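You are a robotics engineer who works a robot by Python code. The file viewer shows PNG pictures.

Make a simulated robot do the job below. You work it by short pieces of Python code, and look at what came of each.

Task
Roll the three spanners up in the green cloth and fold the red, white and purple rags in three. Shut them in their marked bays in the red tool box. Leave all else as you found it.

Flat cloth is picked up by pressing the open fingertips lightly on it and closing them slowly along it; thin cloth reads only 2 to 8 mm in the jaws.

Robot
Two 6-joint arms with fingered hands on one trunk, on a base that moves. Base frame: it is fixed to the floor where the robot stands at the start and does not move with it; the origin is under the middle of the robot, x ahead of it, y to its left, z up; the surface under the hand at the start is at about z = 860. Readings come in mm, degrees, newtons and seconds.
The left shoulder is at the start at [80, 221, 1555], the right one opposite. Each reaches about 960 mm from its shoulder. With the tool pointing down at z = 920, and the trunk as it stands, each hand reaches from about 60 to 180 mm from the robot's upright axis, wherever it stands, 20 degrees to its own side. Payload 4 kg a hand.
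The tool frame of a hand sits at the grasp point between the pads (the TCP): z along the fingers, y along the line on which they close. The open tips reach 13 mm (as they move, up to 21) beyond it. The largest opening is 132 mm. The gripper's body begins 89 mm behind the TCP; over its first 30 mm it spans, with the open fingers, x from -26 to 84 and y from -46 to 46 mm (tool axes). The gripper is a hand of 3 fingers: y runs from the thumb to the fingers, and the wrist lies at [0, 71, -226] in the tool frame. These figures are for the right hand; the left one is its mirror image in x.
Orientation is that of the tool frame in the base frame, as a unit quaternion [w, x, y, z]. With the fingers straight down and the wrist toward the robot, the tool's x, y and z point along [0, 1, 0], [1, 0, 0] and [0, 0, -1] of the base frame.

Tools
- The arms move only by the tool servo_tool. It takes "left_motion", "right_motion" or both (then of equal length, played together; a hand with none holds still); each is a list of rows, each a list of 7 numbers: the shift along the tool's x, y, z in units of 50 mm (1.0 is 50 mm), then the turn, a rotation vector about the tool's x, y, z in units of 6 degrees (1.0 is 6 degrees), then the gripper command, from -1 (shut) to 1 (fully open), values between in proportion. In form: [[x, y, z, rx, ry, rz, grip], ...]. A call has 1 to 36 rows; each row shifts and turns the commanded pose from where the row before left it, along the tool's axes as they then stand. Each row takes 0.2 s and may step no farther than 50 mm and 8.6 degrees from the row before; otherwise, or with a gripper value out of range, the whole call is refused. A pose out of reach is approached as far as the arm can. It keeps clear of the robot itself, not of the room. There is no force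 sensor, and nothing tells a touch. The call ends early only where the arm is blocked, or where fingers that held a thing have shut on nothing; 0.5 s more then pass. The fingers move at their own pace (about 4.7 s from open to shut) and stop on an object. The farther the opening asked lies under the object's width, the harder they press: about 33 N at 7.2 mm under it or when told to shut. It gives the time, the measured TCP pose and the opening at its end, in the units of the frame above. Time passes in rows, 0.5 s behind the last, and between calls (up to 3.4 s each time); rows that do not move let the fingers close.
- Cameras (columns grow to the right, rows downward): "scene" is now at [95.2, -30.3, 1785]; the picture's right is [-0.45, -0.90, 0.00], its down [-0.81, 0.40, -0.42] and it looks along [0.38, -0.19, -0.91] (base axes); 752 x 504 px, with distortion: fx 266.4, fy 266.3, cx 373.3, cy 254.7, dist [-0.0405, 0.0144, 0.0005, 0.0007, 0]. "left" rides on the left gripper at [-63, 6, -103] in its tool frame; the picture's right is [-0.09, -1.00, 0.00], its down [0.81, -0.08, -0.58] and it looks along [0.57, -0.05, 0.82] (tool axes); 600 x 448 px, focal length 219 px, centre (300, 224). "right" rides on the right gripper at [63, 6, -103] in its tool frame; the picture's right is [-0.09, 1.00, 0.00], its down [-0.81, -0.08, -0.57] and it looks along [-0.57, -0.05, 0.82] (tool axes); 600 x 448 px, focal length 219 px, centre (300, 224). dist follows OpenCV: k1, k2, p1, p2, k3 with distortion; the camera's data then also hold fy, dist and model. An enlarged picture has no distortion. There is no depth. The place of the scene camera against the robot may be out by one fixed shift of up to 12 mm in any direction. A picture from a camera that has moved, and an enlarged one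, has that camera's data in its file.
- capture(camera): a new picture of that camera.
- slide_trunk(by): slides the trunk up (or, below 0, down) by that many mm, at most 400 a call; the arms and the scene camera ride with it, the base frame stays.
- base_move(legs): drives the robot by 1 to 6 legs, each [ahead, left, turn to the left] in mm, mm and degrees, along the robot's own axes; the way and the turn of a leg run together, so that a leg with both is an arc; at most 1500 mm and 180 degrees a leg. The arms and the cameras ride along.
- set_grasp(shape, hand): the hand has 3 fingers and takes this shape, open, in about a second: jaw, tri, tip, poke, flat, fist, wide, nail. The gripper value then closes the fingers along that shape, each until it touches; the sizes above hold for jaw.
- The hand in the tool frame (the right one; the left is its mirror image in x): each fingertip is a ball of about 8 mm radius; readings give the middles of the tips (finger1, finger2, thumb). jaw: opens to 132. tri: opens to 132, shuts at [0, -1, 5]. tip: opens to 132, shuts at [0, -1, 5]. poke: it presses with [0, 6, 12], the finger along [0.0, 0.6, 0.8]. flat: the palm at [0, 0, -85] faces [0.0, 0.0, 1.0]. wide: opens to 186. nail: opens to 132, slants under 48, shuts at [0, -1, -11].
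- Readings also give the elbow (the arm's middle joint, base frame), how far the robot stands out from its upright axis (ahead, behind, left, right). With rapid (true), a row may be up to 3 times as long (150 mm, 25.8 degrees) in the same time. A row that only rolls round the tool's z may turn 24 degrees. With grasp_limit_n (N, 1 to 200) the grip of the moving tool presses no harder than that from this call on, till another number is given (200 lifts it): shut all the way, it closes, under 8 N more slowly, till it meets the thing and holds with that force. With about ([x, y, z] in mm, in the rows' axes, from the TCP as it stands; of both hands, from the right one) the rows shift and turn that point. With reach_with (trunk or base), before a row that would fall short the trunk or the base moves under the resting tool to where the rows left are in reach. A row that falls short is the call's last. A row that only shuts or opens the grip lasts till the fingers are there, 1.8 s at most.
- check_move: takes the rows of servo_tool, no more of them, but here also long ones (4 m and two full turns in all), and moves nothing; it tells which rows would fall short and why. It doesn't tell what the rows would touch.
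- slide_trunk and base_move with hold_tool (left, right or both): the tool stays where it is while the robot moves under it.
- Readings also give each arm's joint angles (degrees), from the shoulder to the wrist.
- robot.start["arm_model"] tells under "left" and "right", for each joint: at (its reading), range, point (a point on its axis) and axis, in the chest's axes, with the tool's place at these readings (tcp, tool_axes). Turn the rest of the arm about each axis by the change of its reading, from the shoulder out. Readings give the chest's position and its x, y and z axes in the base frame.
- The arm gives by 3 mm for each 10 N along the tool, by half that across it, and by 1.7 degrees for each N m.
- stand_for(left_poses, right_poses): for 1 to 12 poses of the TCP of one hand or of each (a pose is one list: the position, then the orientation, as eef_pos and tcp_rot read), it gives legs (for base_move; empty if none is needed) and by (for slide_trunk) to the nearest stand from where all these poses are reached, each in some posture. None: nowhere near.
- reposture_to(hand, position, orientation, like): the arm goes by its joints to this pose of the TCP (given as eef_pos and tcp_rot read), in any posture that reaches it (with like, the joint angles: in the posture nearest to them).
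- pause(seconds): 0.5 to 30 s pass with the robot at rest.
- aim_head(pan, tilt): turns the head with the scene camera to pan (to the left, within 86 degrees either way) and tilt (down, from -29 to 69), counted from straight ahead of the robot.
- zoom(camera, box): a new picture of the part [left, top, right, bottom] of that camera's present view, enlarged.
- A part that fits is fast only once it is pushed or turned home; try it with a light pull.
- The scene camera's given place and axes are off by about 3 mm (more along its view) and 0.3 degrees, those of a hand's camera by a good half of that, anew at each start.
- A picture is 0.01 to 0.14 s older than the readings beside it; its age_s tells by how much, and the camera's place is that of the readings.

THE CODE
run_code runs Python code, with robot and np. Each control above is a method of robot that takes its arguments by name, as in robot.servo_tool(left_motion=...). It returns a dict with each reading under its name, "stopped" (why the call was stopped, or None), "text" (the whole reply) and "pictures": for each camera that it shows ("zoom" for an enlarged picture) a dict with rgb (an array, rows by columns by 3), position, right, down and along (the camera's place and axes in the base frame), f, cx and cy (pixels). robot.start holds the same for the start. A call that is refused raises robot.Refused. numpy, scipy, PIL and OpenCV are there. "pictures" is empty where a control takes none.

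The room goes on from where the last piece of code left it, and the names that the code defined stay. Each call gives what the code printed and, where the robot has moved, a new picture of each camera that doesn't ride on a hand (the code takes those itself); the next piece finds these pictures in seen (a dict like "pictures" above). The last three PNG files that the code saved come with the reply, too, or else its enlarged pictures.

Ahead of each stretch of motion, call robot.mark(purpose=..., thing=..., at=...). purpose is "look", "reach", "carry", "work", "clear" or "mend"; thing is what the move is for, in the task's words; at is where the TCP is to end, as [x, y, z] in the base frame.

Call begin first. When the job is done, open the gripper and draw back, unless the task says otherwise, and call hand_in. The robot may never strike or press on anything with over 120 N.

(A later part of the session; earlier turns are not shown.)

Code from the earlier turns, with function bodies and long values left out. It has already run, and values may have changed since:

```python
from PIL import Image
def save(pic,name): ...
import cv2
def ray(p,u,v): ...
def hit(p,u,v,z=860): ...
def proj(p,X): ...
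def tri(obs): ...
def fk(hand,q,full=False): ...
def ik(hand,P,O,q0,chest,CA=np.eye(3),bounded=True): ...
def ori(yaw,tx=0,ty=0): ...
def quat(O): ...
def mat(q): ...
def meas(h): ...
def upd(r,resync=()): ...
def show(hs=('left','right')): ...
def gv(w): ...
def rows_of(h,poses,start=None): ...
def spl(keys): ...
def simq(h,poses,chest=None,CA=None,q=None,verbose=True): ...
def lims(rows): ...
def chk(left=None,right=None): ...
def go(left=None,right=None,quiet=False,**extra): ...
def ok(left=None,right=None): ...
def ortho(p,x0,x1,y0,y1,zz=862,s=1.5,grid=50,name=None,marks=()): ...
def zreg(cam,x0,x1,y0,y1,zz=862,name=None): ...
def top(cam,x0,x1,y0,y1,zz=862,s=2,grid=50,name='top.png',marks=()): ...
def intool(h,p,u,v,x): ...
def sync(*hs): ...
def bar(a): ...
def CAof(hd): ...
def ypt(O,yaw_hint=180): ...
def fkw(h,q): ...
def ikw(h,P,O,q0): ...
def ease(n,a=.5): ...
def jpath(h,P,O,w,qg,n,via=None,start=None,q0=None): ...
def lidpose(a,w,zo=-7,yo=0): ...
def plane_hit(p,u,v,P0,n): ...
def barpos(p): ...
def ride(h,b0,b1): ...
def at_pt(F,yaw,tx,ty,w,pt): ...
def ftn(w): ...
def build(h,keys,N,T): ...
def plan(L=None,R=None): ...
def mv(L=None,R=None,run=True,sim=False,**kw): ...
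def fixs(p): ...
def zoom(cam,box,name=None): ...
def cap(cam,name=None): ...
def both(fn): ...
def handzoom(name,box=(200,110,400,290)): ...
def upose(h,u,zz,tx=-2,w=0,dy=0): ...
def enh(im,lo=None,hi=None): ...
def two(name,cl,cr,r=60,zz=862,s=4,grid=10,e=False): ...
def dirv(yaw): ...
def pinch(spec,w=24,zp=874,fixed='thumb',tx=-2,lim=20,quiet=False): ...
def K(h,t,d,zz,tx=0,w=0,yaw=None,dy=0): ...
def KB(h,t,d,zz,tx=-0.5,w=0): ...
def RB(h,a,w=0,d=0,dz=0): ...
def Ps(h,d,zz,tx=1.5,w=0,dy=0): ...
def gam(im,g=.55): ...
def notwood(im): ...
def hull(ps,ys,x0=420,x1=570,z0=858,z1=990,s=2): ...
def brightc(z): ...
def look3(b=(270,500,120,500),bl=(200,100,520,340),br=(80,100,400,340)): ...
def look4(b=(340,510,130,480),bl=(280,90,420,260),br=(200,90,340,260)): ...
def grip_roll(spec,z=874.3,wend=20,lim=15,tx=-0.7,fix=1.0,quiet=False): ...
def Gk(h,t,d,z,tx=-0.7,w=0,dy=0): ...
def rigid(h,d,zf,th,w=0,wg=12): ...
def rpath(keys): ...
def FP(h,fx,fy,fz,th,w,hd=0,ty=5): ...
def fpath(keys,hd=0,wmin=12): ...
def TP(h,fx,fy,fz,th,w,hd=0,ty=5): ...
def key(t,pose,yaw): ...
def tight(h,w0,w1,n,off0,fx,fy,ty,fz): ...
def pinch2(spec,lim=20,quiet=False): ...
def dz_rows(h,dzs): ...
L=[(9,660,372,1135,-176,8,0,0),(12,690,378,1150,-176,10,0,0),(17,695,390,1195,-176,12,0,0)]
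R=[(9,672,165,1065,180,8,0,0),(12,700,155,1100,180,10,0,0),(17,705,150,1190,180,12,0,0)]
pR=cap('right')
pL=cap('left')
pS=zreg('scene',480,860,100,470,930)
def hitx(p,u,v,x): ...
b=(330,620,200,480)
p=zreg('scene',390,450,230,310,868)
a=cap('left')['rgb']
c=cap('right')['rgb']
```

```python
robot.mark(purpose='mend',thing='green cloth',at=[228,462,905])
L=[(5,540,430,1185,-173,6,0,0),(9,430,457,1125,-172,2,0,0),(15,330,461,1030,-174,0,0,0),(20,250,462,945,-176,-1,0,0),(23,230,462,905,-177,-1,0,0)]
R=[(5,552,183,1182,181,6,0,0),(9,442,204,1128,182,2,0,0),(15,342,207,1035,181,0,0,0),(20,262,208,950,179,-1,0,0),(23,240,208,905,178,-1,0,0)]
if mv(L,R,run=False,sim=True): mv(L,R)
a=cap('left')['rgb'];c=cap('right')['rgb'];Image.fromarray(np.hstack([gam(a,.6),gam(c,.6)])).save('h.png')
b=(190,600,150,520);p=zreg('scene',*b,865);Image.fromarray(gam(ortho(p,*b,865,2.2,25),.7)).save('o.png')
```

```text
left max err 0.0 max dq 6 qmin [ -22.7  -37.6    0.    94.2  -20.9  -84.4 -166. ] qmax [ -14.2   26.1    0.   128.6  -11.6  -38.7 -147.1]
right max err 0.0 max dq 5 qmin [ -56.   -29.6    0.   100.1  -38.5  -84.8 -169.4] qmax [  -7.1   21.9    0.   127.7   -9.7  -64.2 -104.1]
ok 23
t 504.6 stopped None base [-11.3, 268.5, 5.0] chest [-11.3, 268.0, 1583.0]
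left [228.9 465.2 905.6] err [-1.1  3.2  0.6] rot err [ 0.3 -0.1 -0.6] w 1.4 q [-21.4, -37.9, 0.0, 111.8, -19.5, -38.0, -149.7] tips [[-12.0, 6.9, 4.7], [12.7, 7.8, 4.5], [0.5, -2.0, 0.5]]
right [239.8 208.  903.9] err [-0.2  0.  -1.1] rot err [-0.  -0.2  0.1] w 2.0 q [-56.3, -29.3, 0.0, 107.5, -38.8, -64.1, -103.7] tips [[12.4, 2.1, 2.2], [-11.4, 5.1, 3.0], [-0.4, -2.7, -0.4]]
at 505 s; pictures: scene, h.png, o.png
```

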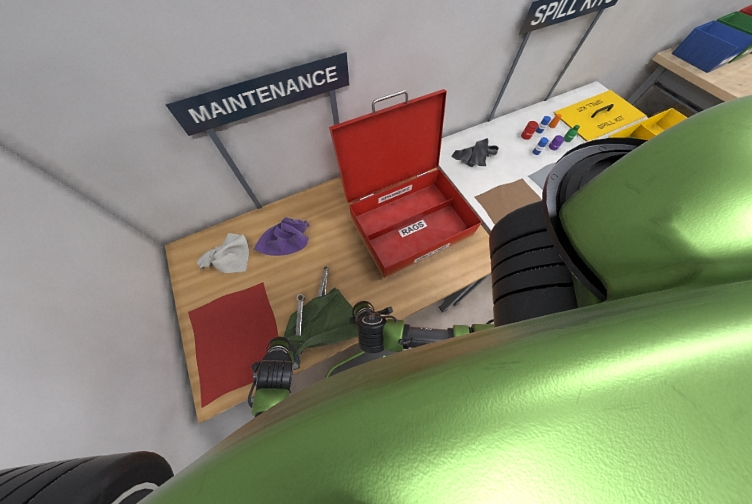

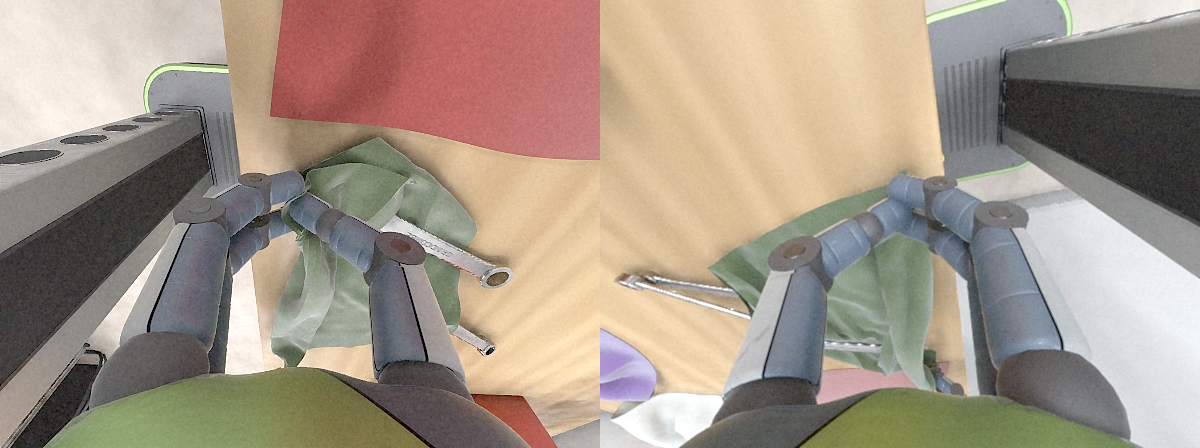

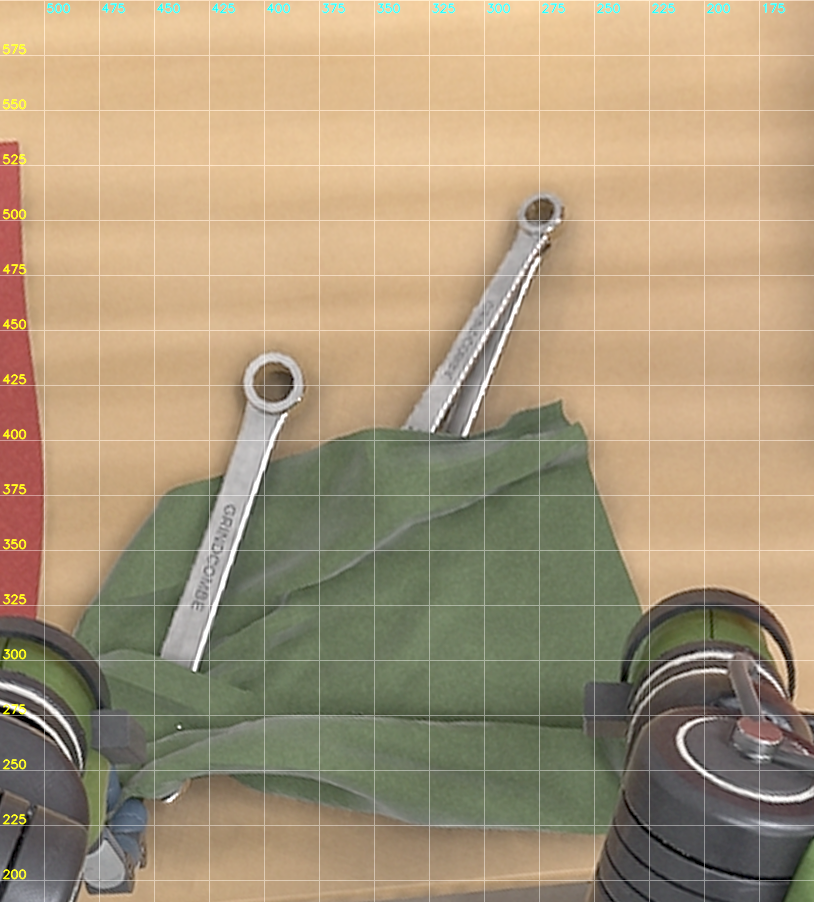

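```python
robot.mark(purpose='mend',thing='spanner 17',at=[426,396,905])
R=[(3,241,208,895,178,-1,0,16),(4,241,208,897,178,-1,0,21),(7,255,215,935,168,0,0,32),(15,360,320,955,110,0,0,50),(22,426,396,910,72,0,0,50)]
if mv(None,R,run=False,sim=True): mv(None,R)
c=cap('right')['rgb'];bb=(376,476,346,446);o=gam(ortho(zreg('right',*bb,870),*bb,870,4.48,10),.7)
Image.fromarray(np.hstack([gam(c,.6),o])).save('h.png')
b=(190,600,150,520);p=zreg('scene',*b,865);Image.fromarray(gam(ortho(p,*b,865,2.2,25),.7)).save('o.png')
```

```text
right max err 3.3 max dq 12 qmin [ -54.9  -28.6    0.    34.2  -39.8 -114.  -104.6] qmax [-43.3  34.3   0.  111.1 -15.5 -62.3 -23. ]
ok 22
t 510.5 stopped None base [-11.3, 268.5, 5.0] chest [-9.9, 269.9, 1583.0]
right [426.8 395.6 909.1] err [ 0.8 -0.4 -0.9] rot err [-0.1 -0.2  0.1] w 50.3 q [-43.6, 32.7, 0.0, 37.2, -15.8, -106.9, -23.0] tips [[12.1, 33.4, 4.8], [-12.2, 33.0, 5.0], [0.1, -34.5, 4.1]]
at 511 s; pictures: scene, h.png, o.png
```

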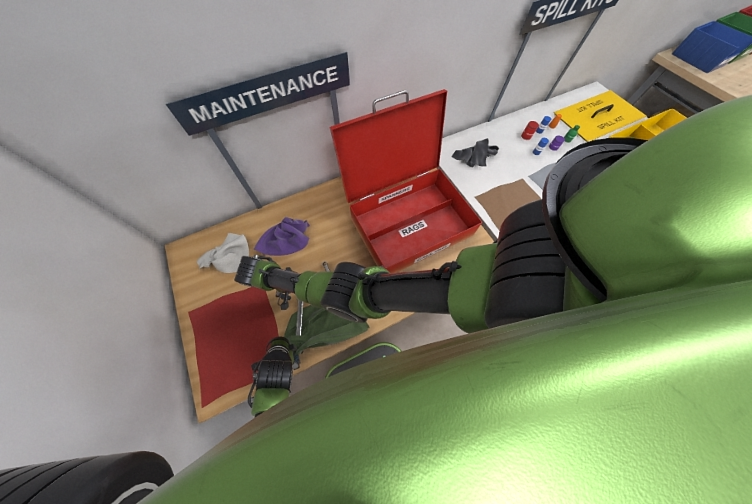

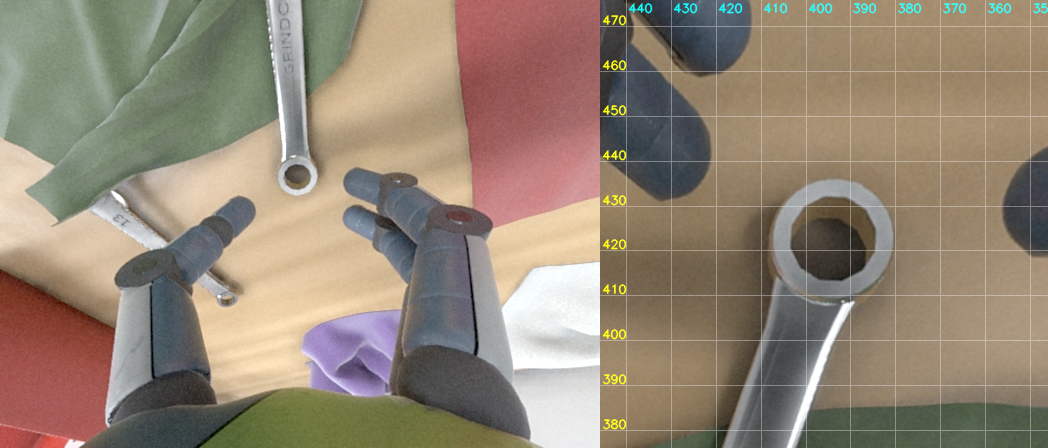

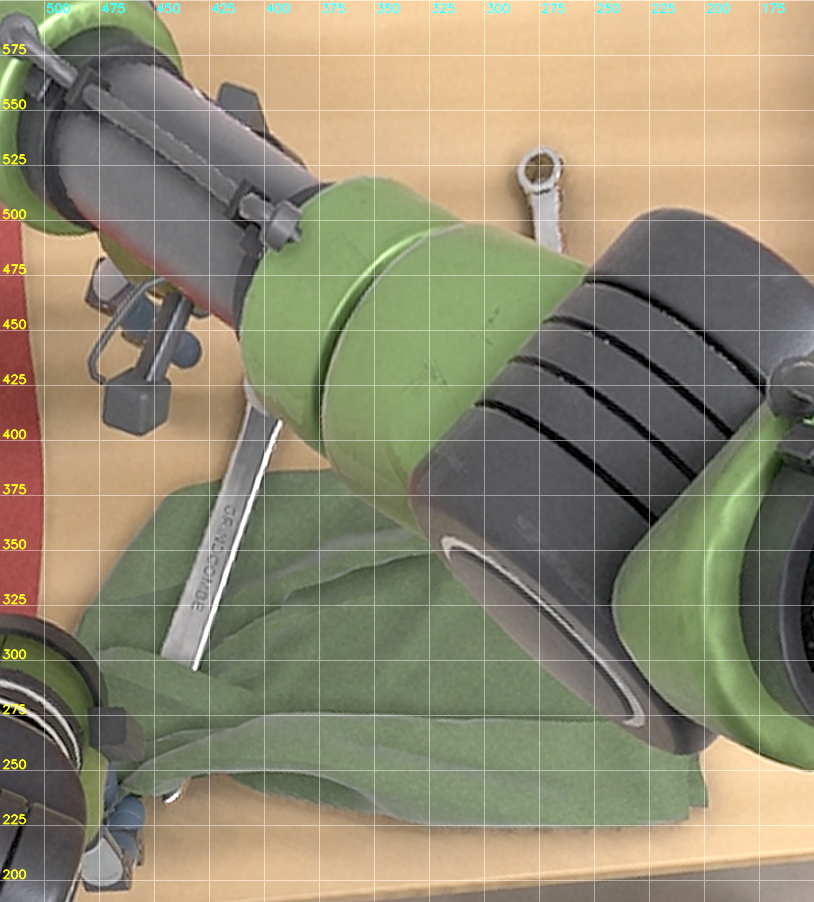

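```python
p=top('scene',150,650,100,560,862,2,50,'top.png')
cap('scene','s.png')
a=cap('left');b=cap('right');Image.fromarray(np.hstack([gam(a['rgb'],.7),gam(b['rgb'],.7)])).save('h.png')
```

```text
at 515 s; pictures: top.png, s.png, h.png
```

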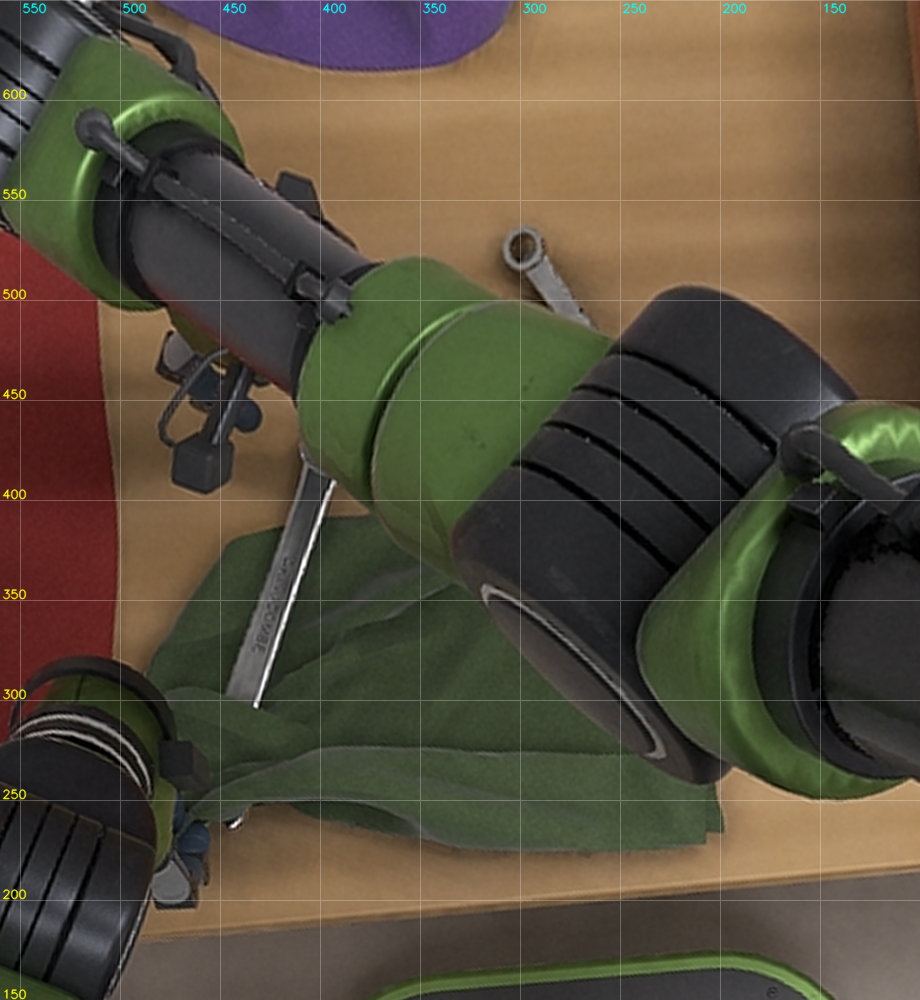

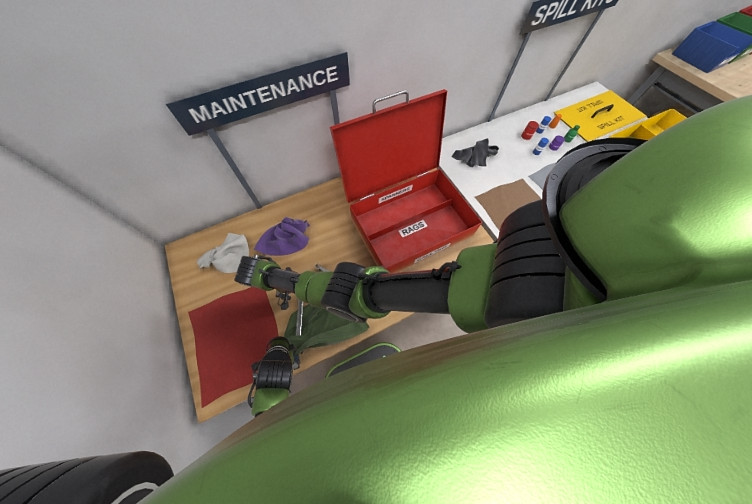

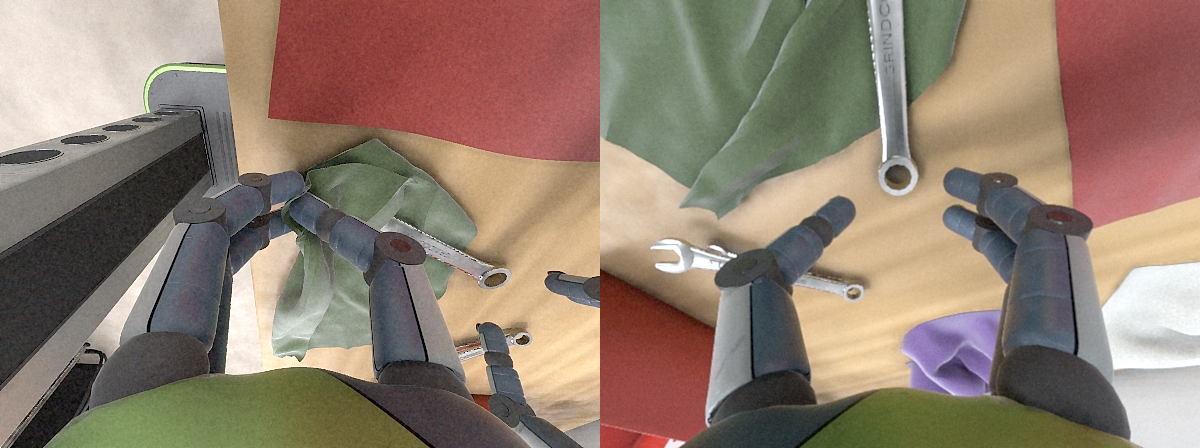

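```python
p=cap('right');print(hit(p,298,175,871))
robot.mark(purpose='mend',thing='17 spanner caught in the green cloth',at=[422,394,875])
R=[(0,426,396,910,72,0,0,50),(3,422,394,880,72,0,0,44),(4,422,394,874.6,72,0,0,42),(7,422,394,874.6,72,0,0,24),(10,422,394,874.6,72,0,0,0)]
if mv(None,R,run=False,sim=True): mv(None,R,grasp_limit_n=25)
a=cap('left');b=cap('right');Image.fromarray(np.hstack([gam(a['rgb'],.7),gam(b['rgb'],.7)])).save('h.png')
```

```text
[420.4 395.2 871. ]
Traceback (most recent call last):
  File "code186", line 5, in <module>
    if mv(None,R,run=False,sim=True): mv(None,R,grasp_limit_n=25)
       ~~^^^^^^^^^^^^^^^^^^^^^^^^^^^
  File "code59", line 20, in mv
    ps=plan(L,R)
  File "code59", line 15, in plan
    ps={h:build(h,k,N,T) for h,k in(('left',L),('right',R)) if k}
          ~~~~~^^^^^^^^^
  File "code59", line 5, in build
    f=PchipInterpolator(K[:,0],K[:,1:],axis=0)
ValueError: `x` must be strictly increasing sequence.
at 519 s; pictures: none, as the robot has not moved
```

```python
R=[(3,421,394.5,880,72,0,0,44),(4,421,394.5,874.6,72,0,0,42),(7,421,394.5,874.6,72,0,0,24),(10,421,394.5,874.6,72,0,0,0)]
if mv(None,R,run=False,sim=True): mv(None,R,grasp_limit_n=25)
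a=cap('left');b=cap('right');Image.fromarray(np.hstack([gam(a['rgb'],.7),gam(b['rgb'],.7)])).save('h.png')
```

```text
right max err 3.1 max dq 12 qmin [ -43.5   35.3    0.    12.1  -15.2 -102.6  -22. ] qmax [-43.4  42.7   0.   30.3 -14.7 -91.3 -18.9]
ok 10
t 525.7 stopped None base [-11.3, 268.5, 5.0] chest [-9.9, 269.9, 1582.6]
right [420.5 393.2 875.5] err [-0.5 -1.3  0.9] rot err [-0.1 -0.2  0.1] w 21.3 q [-43.9, 43.1, 0.0, 10.7, -14.8, -91.3, -18.4] tips [[12.0, 15.7, 4.9], [-12.7, 18.4, 4.1], [-0.4, -17.3, 2.9]]
at 526 s; pictures: scene, h.png
```

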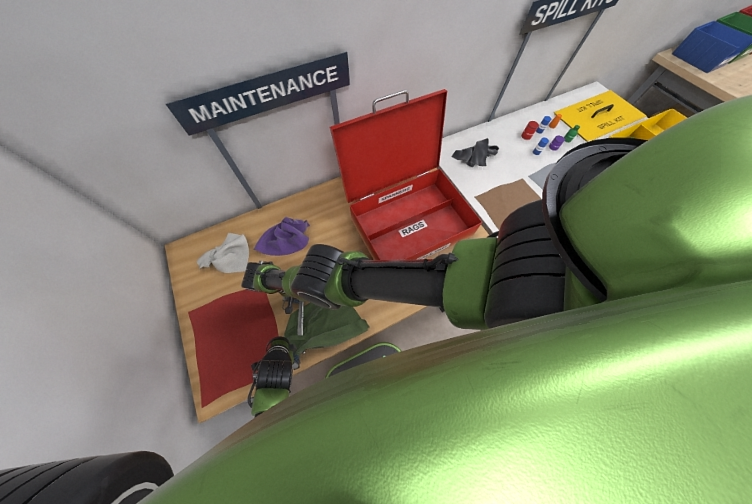

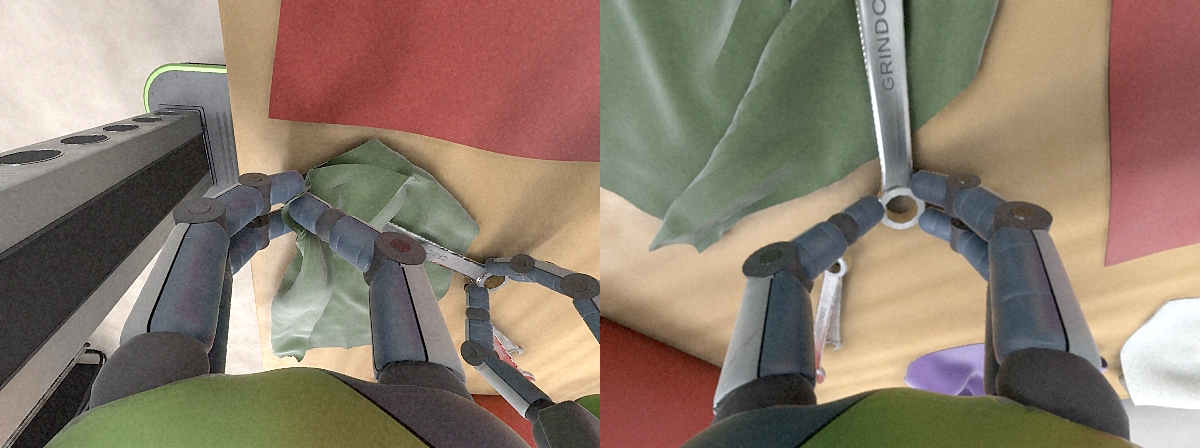

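```python
robot.mark(purpose='mend',thing='17 spanner caught in the green cloth',at=[478,376,888])
R=[(2,432,391,881,72,0,0,0),(5,458,382.5,886,72,0,0,0),(8,480,375,888,72,0,0,0)]
if mv(None,R,run=False,sim=True): mv(None,R)
show()
a=cap('left');b=cap('right');Image.fromarray(np.hstack([gam(a['rgb'],.7),gam(b['rgb'],.7)])).save('h.png')
p=top('scene',150,650,100,560,862,2,50,'top.png')
```

```text
right max err 11.2 max dq 1 qmin [-43.   42.7   0.   12.1 -18.2 -91.8 -23.8] qmax [-37.7  44.3   0.   12.1 -15.  -90.2 -19.4]
right hand would fall short: row 4, 6, 8 (row 4: the arm is stretched; short by 11.0 mm and 0.0 degrees; the last pose is in reach with the trunk moved by -50.0 mm; with reach_with the robot looks for a place from which the rows are in reach)
right fingertips at the last pose, as now bent (base frame): [[473.0, 392.0, 883.0], [497.0, 388.0, 884.0], [475.0, 358.0, 885.0]]
NOT RUN
t 525.7 stopped None base [-11.3, 268.5, 5.0] chest [-9.9, 269.9, 1582.6]
left [229.9 466.4 905.5] err [-0.1  4.4  0.5] rot err [ 0.1  0.1 -0.6] w 1.4 q [-21.3, -37.9, 0.0, 111.9, -19.3, -38.1, -149.9] tips [[-12.0, 6.9, 4.7], [12.7, 7.8, 4.5], [0.5, -2.0, 0.5]]
right [420.5 393.2 875.5] err [-0.5 -1.3  0.9] rot err [-0.1 -0.2  0.1] w 21.3 q [-43.9, 43.1, 0.0, 10.7, -14.8, -91.3, -18.4] tips [[12.0, 15.7, 4.9], [-12.7, 18.4, 4.1], [-0.4, -17.3, 2.9]]
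at 526 s; pictures: scene, h.png, top.png
```

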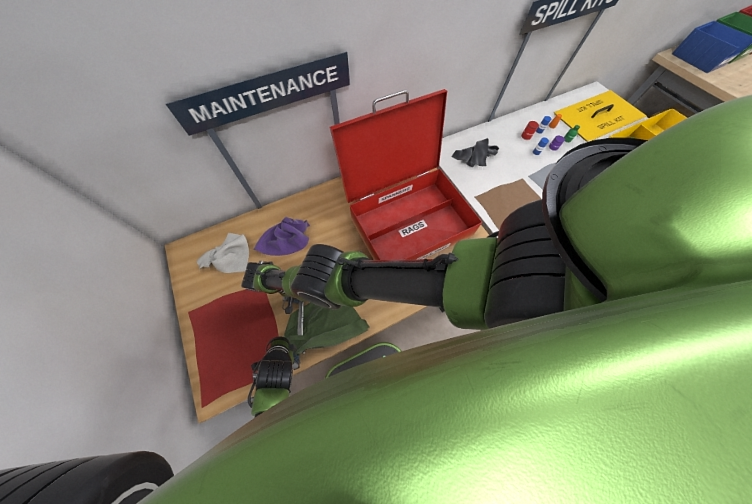

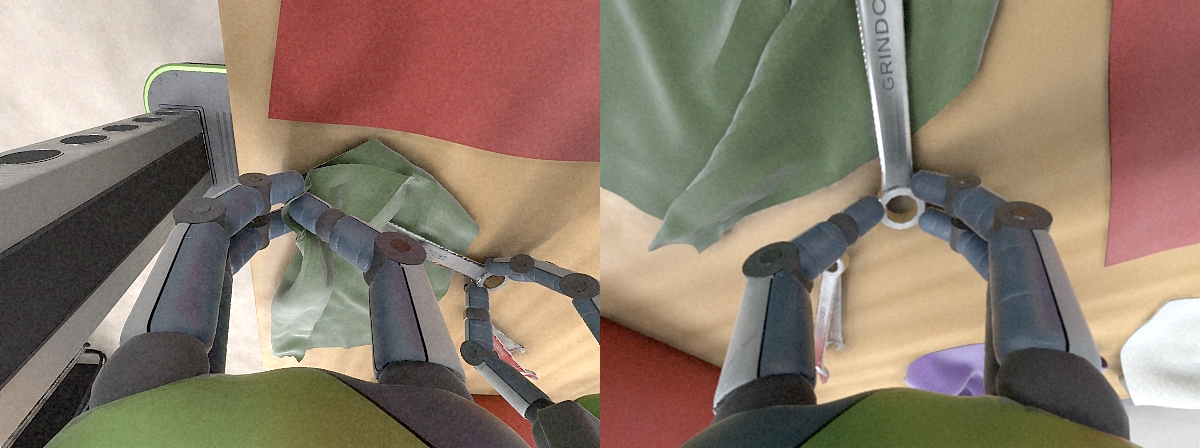

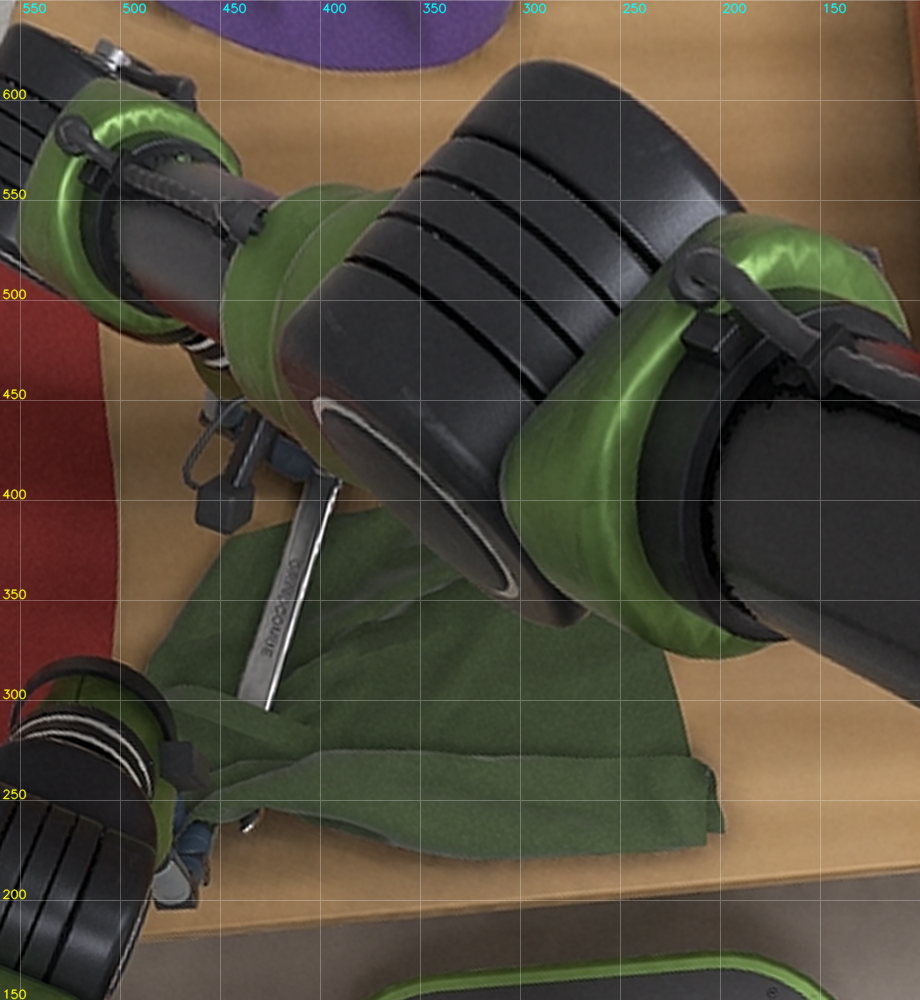

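```python
r=robot.slide_trunk(by=-70,hold_tool='both');upd(r);show()
R=[(2,432,391,881,72,0,0,0),(5,458,382.5,886,72,0,0,0),(8,480,375,888,72,0,0,0)]
if mv(None,R,run=False,sim=True): mv(None,R)
show()
a=cap('left');b=cap('right');Image.fromarray(np.hstack([gam(a['rgb'],.7),gam(b['rgb'],.7)])).save('h.png')
p=top('scene',150,650,100,560,862,2,50,'top.png')
```

```text
t 530.1 stopped None base [-11.3, 268.5, 5.0] chest [-9.8, 270.1, 1582.6]
left [230.  466.5 905.6] err [0.  4.5 0.6] rot err [ 0.1  0.1 -0.6] w 1.4 q [-21.3, -37.9, 0.0, 111.9, -19.4, -38.1, -149.8] tips [[-12.0, 6.9, 4.7], [12.7, 7.8, 4.5], [0.5, -2.0, 0.5]]
right [420.6 393.4 875.3] err [-0.4 -1.1  0.7] rot err [-0.  -0.2  0.1] w 21.0 q [-43.9, 43.1, 0.0, 10.7, -14.8, -91.2, -18.4] tips [[12.3, 14.2, 4.7], [-11.9, 16.6, 4.8], [0.4, -18.3, 2.7]]
right max err 11.1 max dq 1 qmin [-43.   42.7   0.   12.1 -18.2 -91.9 -23.8] qmax [-37.7  44.3   0.   12.1 -15.  -90.2 -19.4]
right hand would fall short: row 5, 6, 7 (row 5: the arm is stretched; short by 10.0 mm and 0.0 degrees; the last pose is in reach with the trunk moved by -50.0 mm; with reach_with the robot looks for a place from which the rows are in reach)
right fingertips at the last pose, as now bent (base frame): [[472.0, 390.0, 884.0], [496.0, 386.0, 885.0], [474.0, 356.0, 886.0]]
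NOT RUN
t 530.1 stopped None base [-11.3, 268.5, 5.0] chest [-9.8, 270.1, 1582.6]
left [230.  466.5 905.6] err [0.  4.5 0.6] rot err [ 0.1  0.1 -0.6] w 1.4 q [-21.3, -37.9, 0.0, 111.9, -19.4, -38.1, -149.8] tips [[-12.0, 6.9, 4.7], [12.7, 7.8, 4.5], [0.5, -2.0, 0.5]]
right [420.6 393.4 875.3] err [-0.4 -1.1  0.7] rot err [-0.  -0.2  0.1] w 21.0 q [-43.9, 43.1, 0.0, 10.7, -14.8, -91.2, -18.4] tips [[12.3, 14.2, 4.7], [-11.9, 16.6, 4.8], [0.4, -18.3, 2.7]]
at 531 s; pictures: scene, h.png, top.png
```

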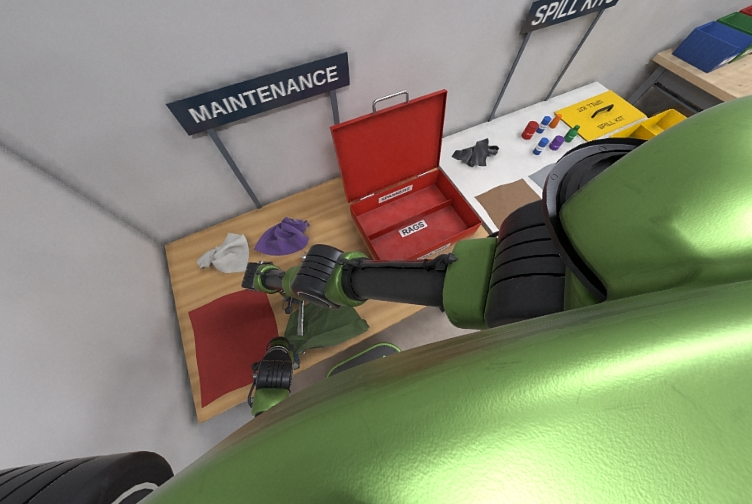

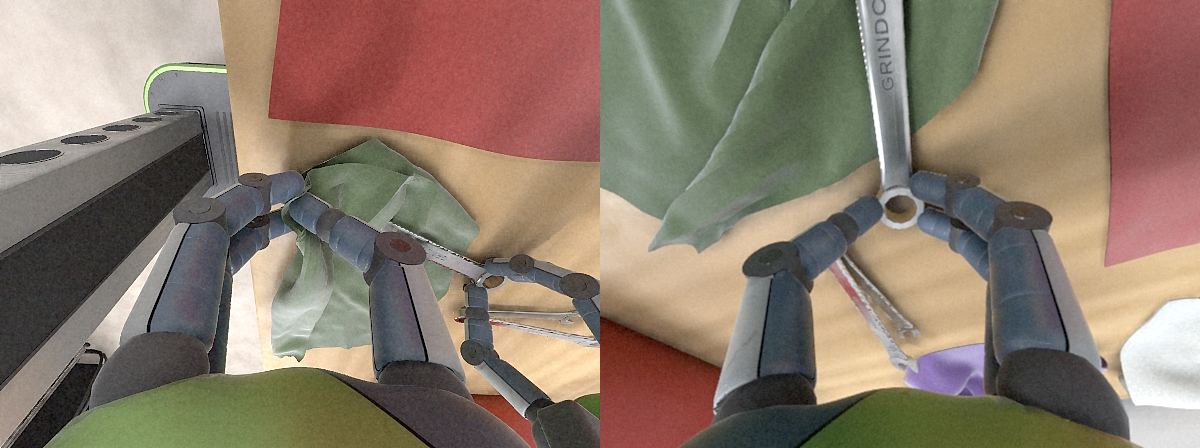

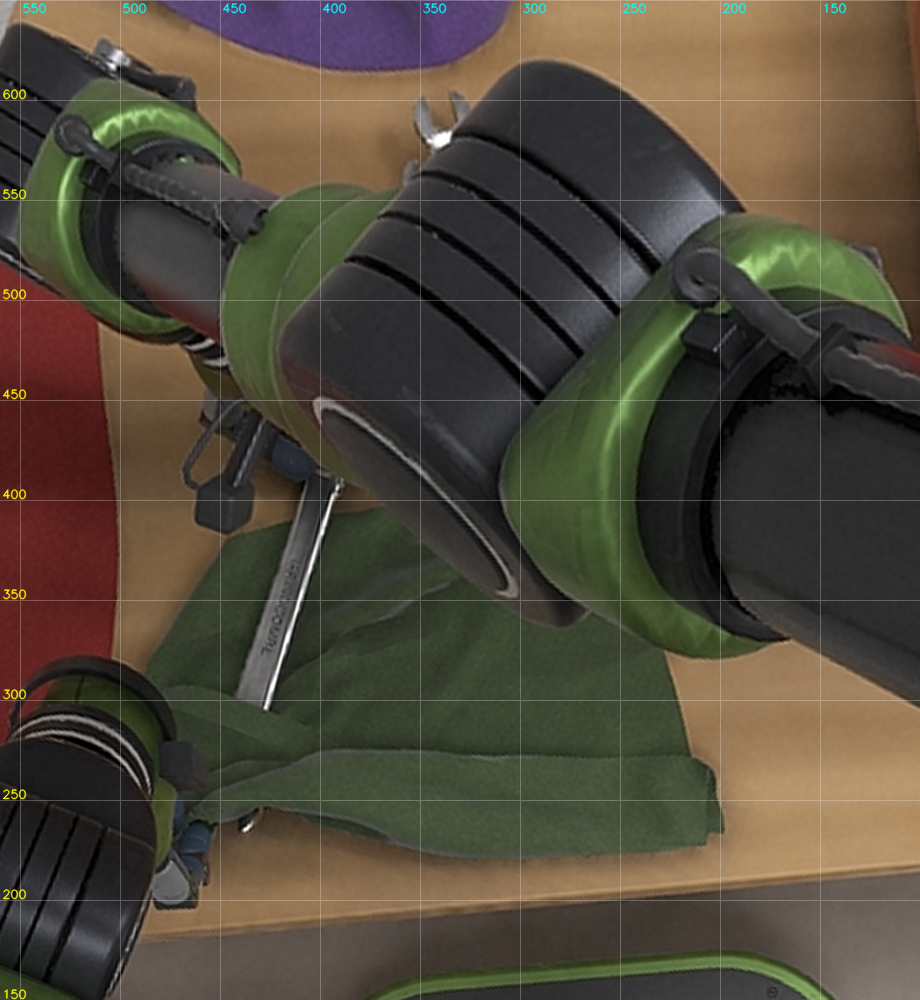

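```python
print(r['text'])
```

```text
t: 530.1
left_eef_pos: [230.0, 466.5, 905.6]
left_tcp_rot: [0.006, 0.722, -0.692, -0.007]
left_grip_width: 1.4
left_shape: jaw
left_fingertips: [[-12.0, 6.9, 4.7], [12.7, 7.8, 4.5], [0.5, -2.0, 0.5]]
left_joint angles: [-21.3, -37.9, 0.0, 111.9, -19.4, -38.1, -149.8]
left_elbow: [-143.0, 551.0, 1264.0]
right_eef_pos: [420.6, 393.4, 875.3]
right_tcp_rot: [0.002, 0.156, 0.988, 0.0]
right_grip_width: 21.0
right_shape: jaw
right_fingertips: [[12.3, 14.2, 4.7], [-11.9, 16.6, 4.8], [0.4, -18.3, 2.7]]
right_joint angles: [-43.9, 43.1, 0.0, 10.7, -14.8, -91.2, -18.4]
right_elbow: [274.0, 269.0, 1334.9]
right hand out of reach, approached as far as the arm can: row 1
trunk travel left (down, up): [-836.0, 4.0]
robot x, y, heading: [-11.3, 268.5, 5.0]
stands out: [530.0, 290.0, 360.0, 320.0]
chest position: [-9.8, 270.1, 1582.6]
chest axes: [[0.9962, 0.0869, -0.0012], [-0.0869, 0.9962, -0.0012], [0.0011, 0.0013, 1.0]]
head pan, tilt: [-26.5, 64.9]
at 531 s; pictures: none, as the robot has not moved
```

```python
R=[(2,431,391,886,72,0,0,0),(5,457,382.5,898,72,0,0,0),(8,480,375,905,72,0,0,0)]
if mv(None,R,run=False,sim=True): mv(None,R)
show()
a=cap('left');b=cap('right');Image.fromarray(np.hstack([gam(a['rgb'],.7),gam(b['rgb'],.7)])).save('h.png')
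p=top('scene',150,650,100,560,862,2,50,'top.png')
```

```text
right max err 3.8 max dq 4 qmin [-43.1  41.4   0.   12.1 -18.2 -95.5 -24.4] qmax [-37.7  45.5   0.   17.2 -15.  -92.2 -19.5]
ok 8
t 536.6 stopped None base [-11.3, 268.5, 5.0] chest [-9.2, 270.0, 1583.8]
right [479.5 373.6 906.2] err [-0.5 -1.4  1.2] rot err [ 0.1 -0.4 -0.2] w 15.7 q [-38.0, 46.4, 0.0, 10.2, -18.1, -92.4, -23.6] tips [[12.4, 11.3, 5.5], [-11.4, 17.3, 5.3], [-0.1, -11.5, 0.8]]
t 536.6 stopped None base [-11.3, 268.5, 5.0] chest [-9.2, 270.0, 1583.8]
left [230.1 466.5 905.6] err [0.1 4.5 0.6] rot err [ 0.1  0.1 -0.6] w 1.2 q [-21.3, -37.9, 0.0, 111.7, -19.5, -37.9, -149.7] tips [[-12.0, 6.9, 4.7], [12.0, 6.4, 4.1], [0.5, -3.3, 0.2]]
right [479.5 373.6 906.2] err [-0.5 -1.4  1.2] rot err [ 0.1 -0.4 -0.2] w 15.7 q [-38.0, 46.4, 0.0, 10.2, -18.1, -92.4, -23.6] tips [[12.4, 11.3, 5.5], [-11.4, 17.3, 5.3], [-0.1, -11.5, 0.8]]
at 537 s; pictures: scene, h.png, top.png
```

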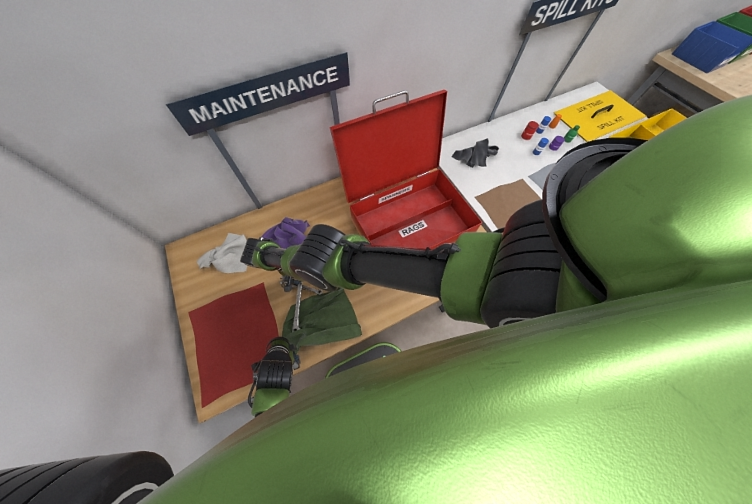

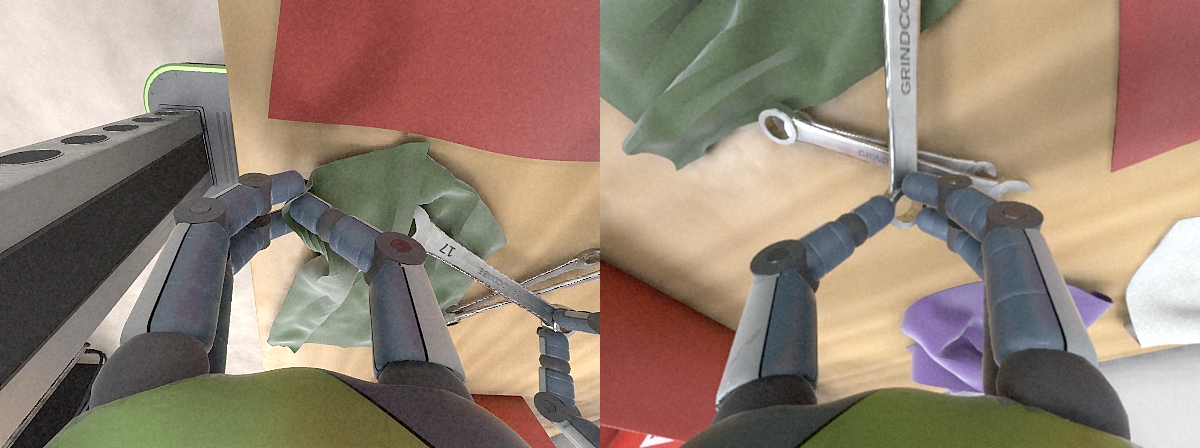

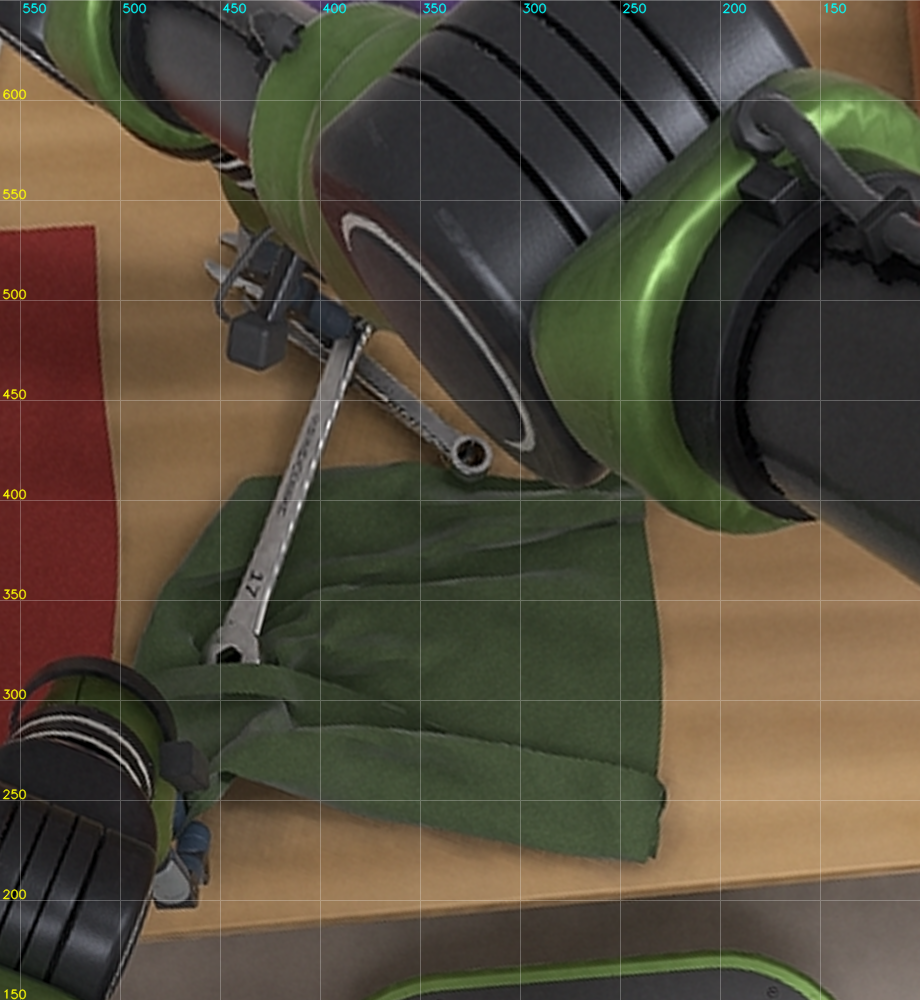

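```python
a=zoom('left',(330,130,500,290))['rgb'];b=zoom('right',(220,130,390,290))['rgb']
Image.fromarray(np.hstack([gam(a,.7),gam(b,.7)])).save('h.png')
p=zreg('scene',230,380,380,520,868,'z.png')
Image.fromarray(gam(p['rgb'],.6)).save('z.png')
```

```text
at 541 s; pictures: h.png, z.png
```

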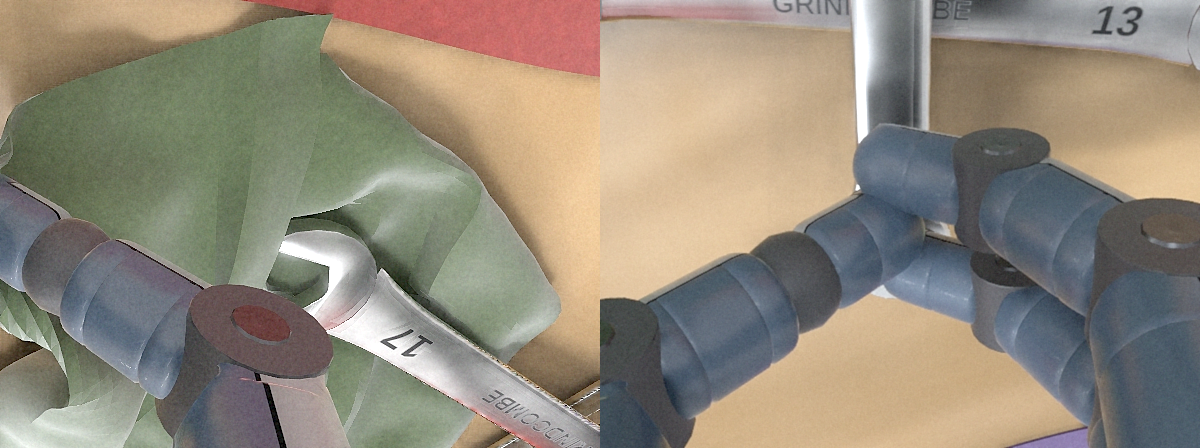

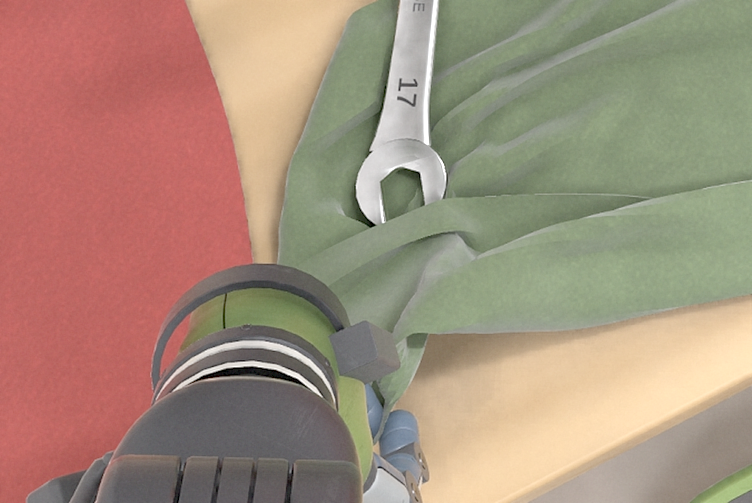

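```python
a=cap('left');b=cap('right');Image.fromarray(np.hstack([gam(a['rgb'],.7),gam(b['rgb'],.7)])).save('h.png')
p=top('scene',250,600,230,530,865,3,25,'top.png')
pr=zreg('right',330,560,280,500,866);Image.fromarray(gam(ortho(pr,330,560,280,500,866,3.5,25),.7)).save('o.png')
```

```text
at 545 s; pictures: h.png, top.png, o.png
```

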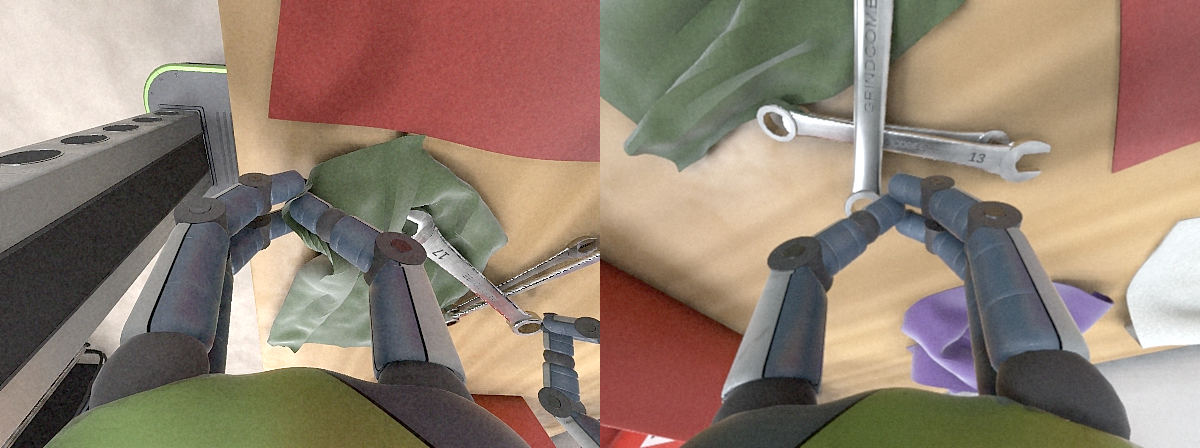

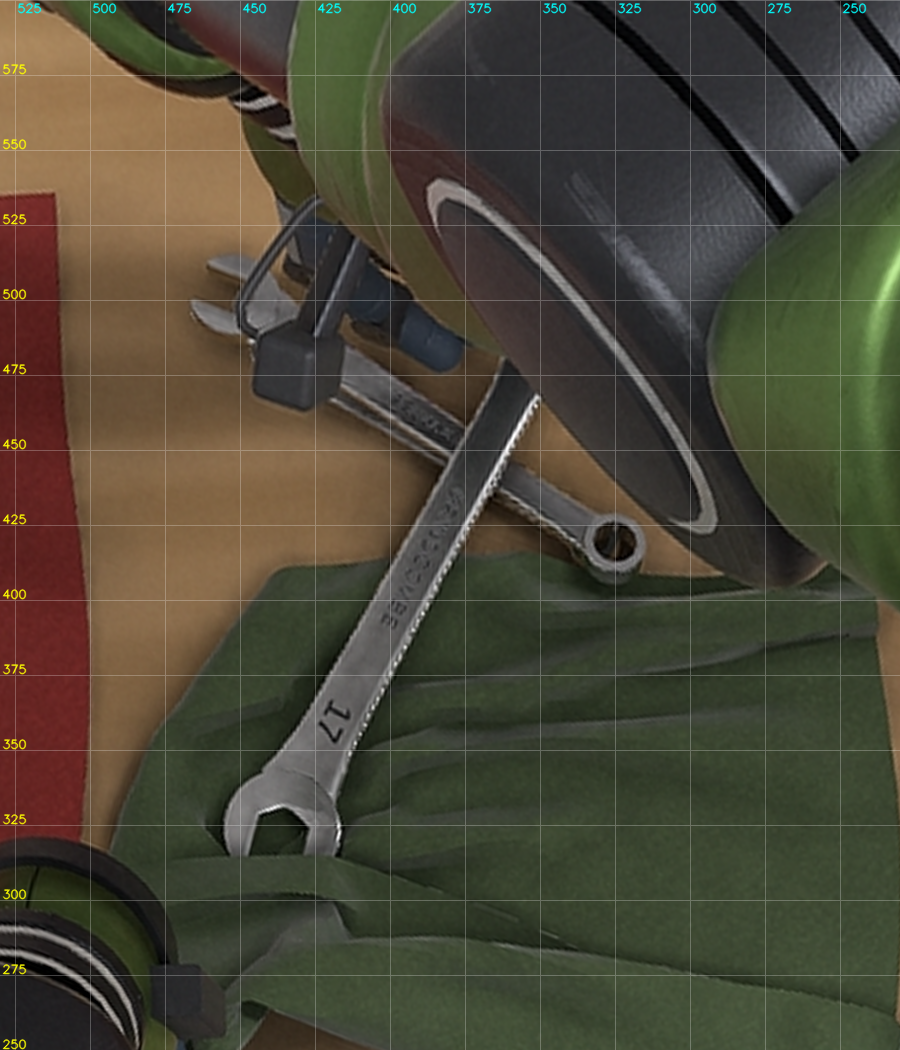

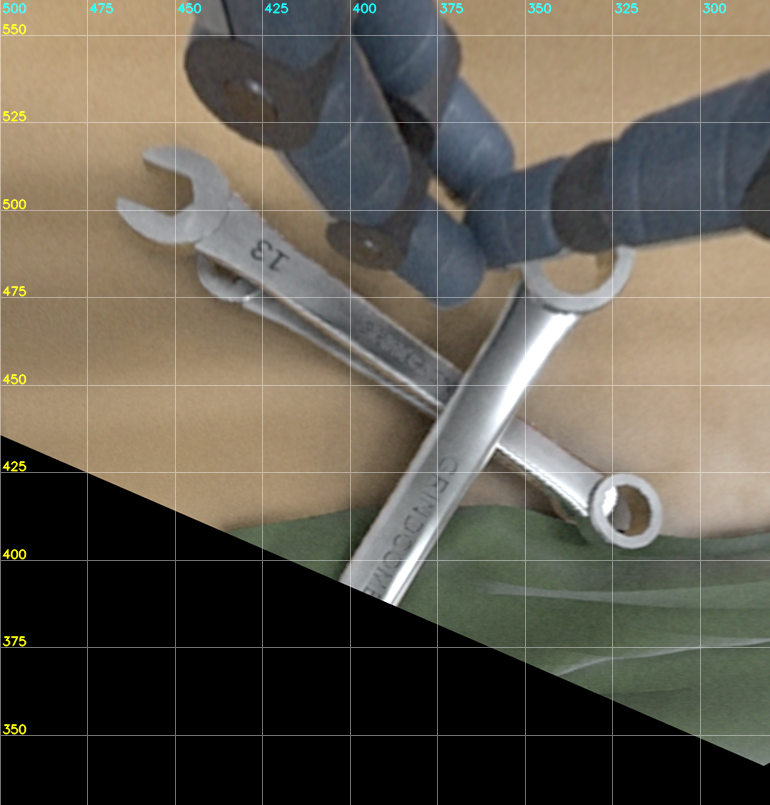

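```python
ims=[]
for c in('right','scene','left'):
    p=cap(c);uv=proj(p,[[417,326,870]])[0];r_={'right':40,'scene':14,'left':30}[c]
    z=zoom(c,(uv[0]-r_,uv[1]-r_*.75,uv[0]+r_,uv[1]+r_*.75));im=gam(z['rgb'],.8);ims.append(cv2.resize(im,(600,450)))
Image.fromarray(np.hstack(ims)).save('h.png')
p=cap('right');uv=proj(p,[[492,440,868]])[0];z=zoom('right',(uv[0]-60,uv[1]-45,uv[0]+60,uv[1]+45),'z.png')
```

```text
at 549 s; pictures: h.png, z.png
```

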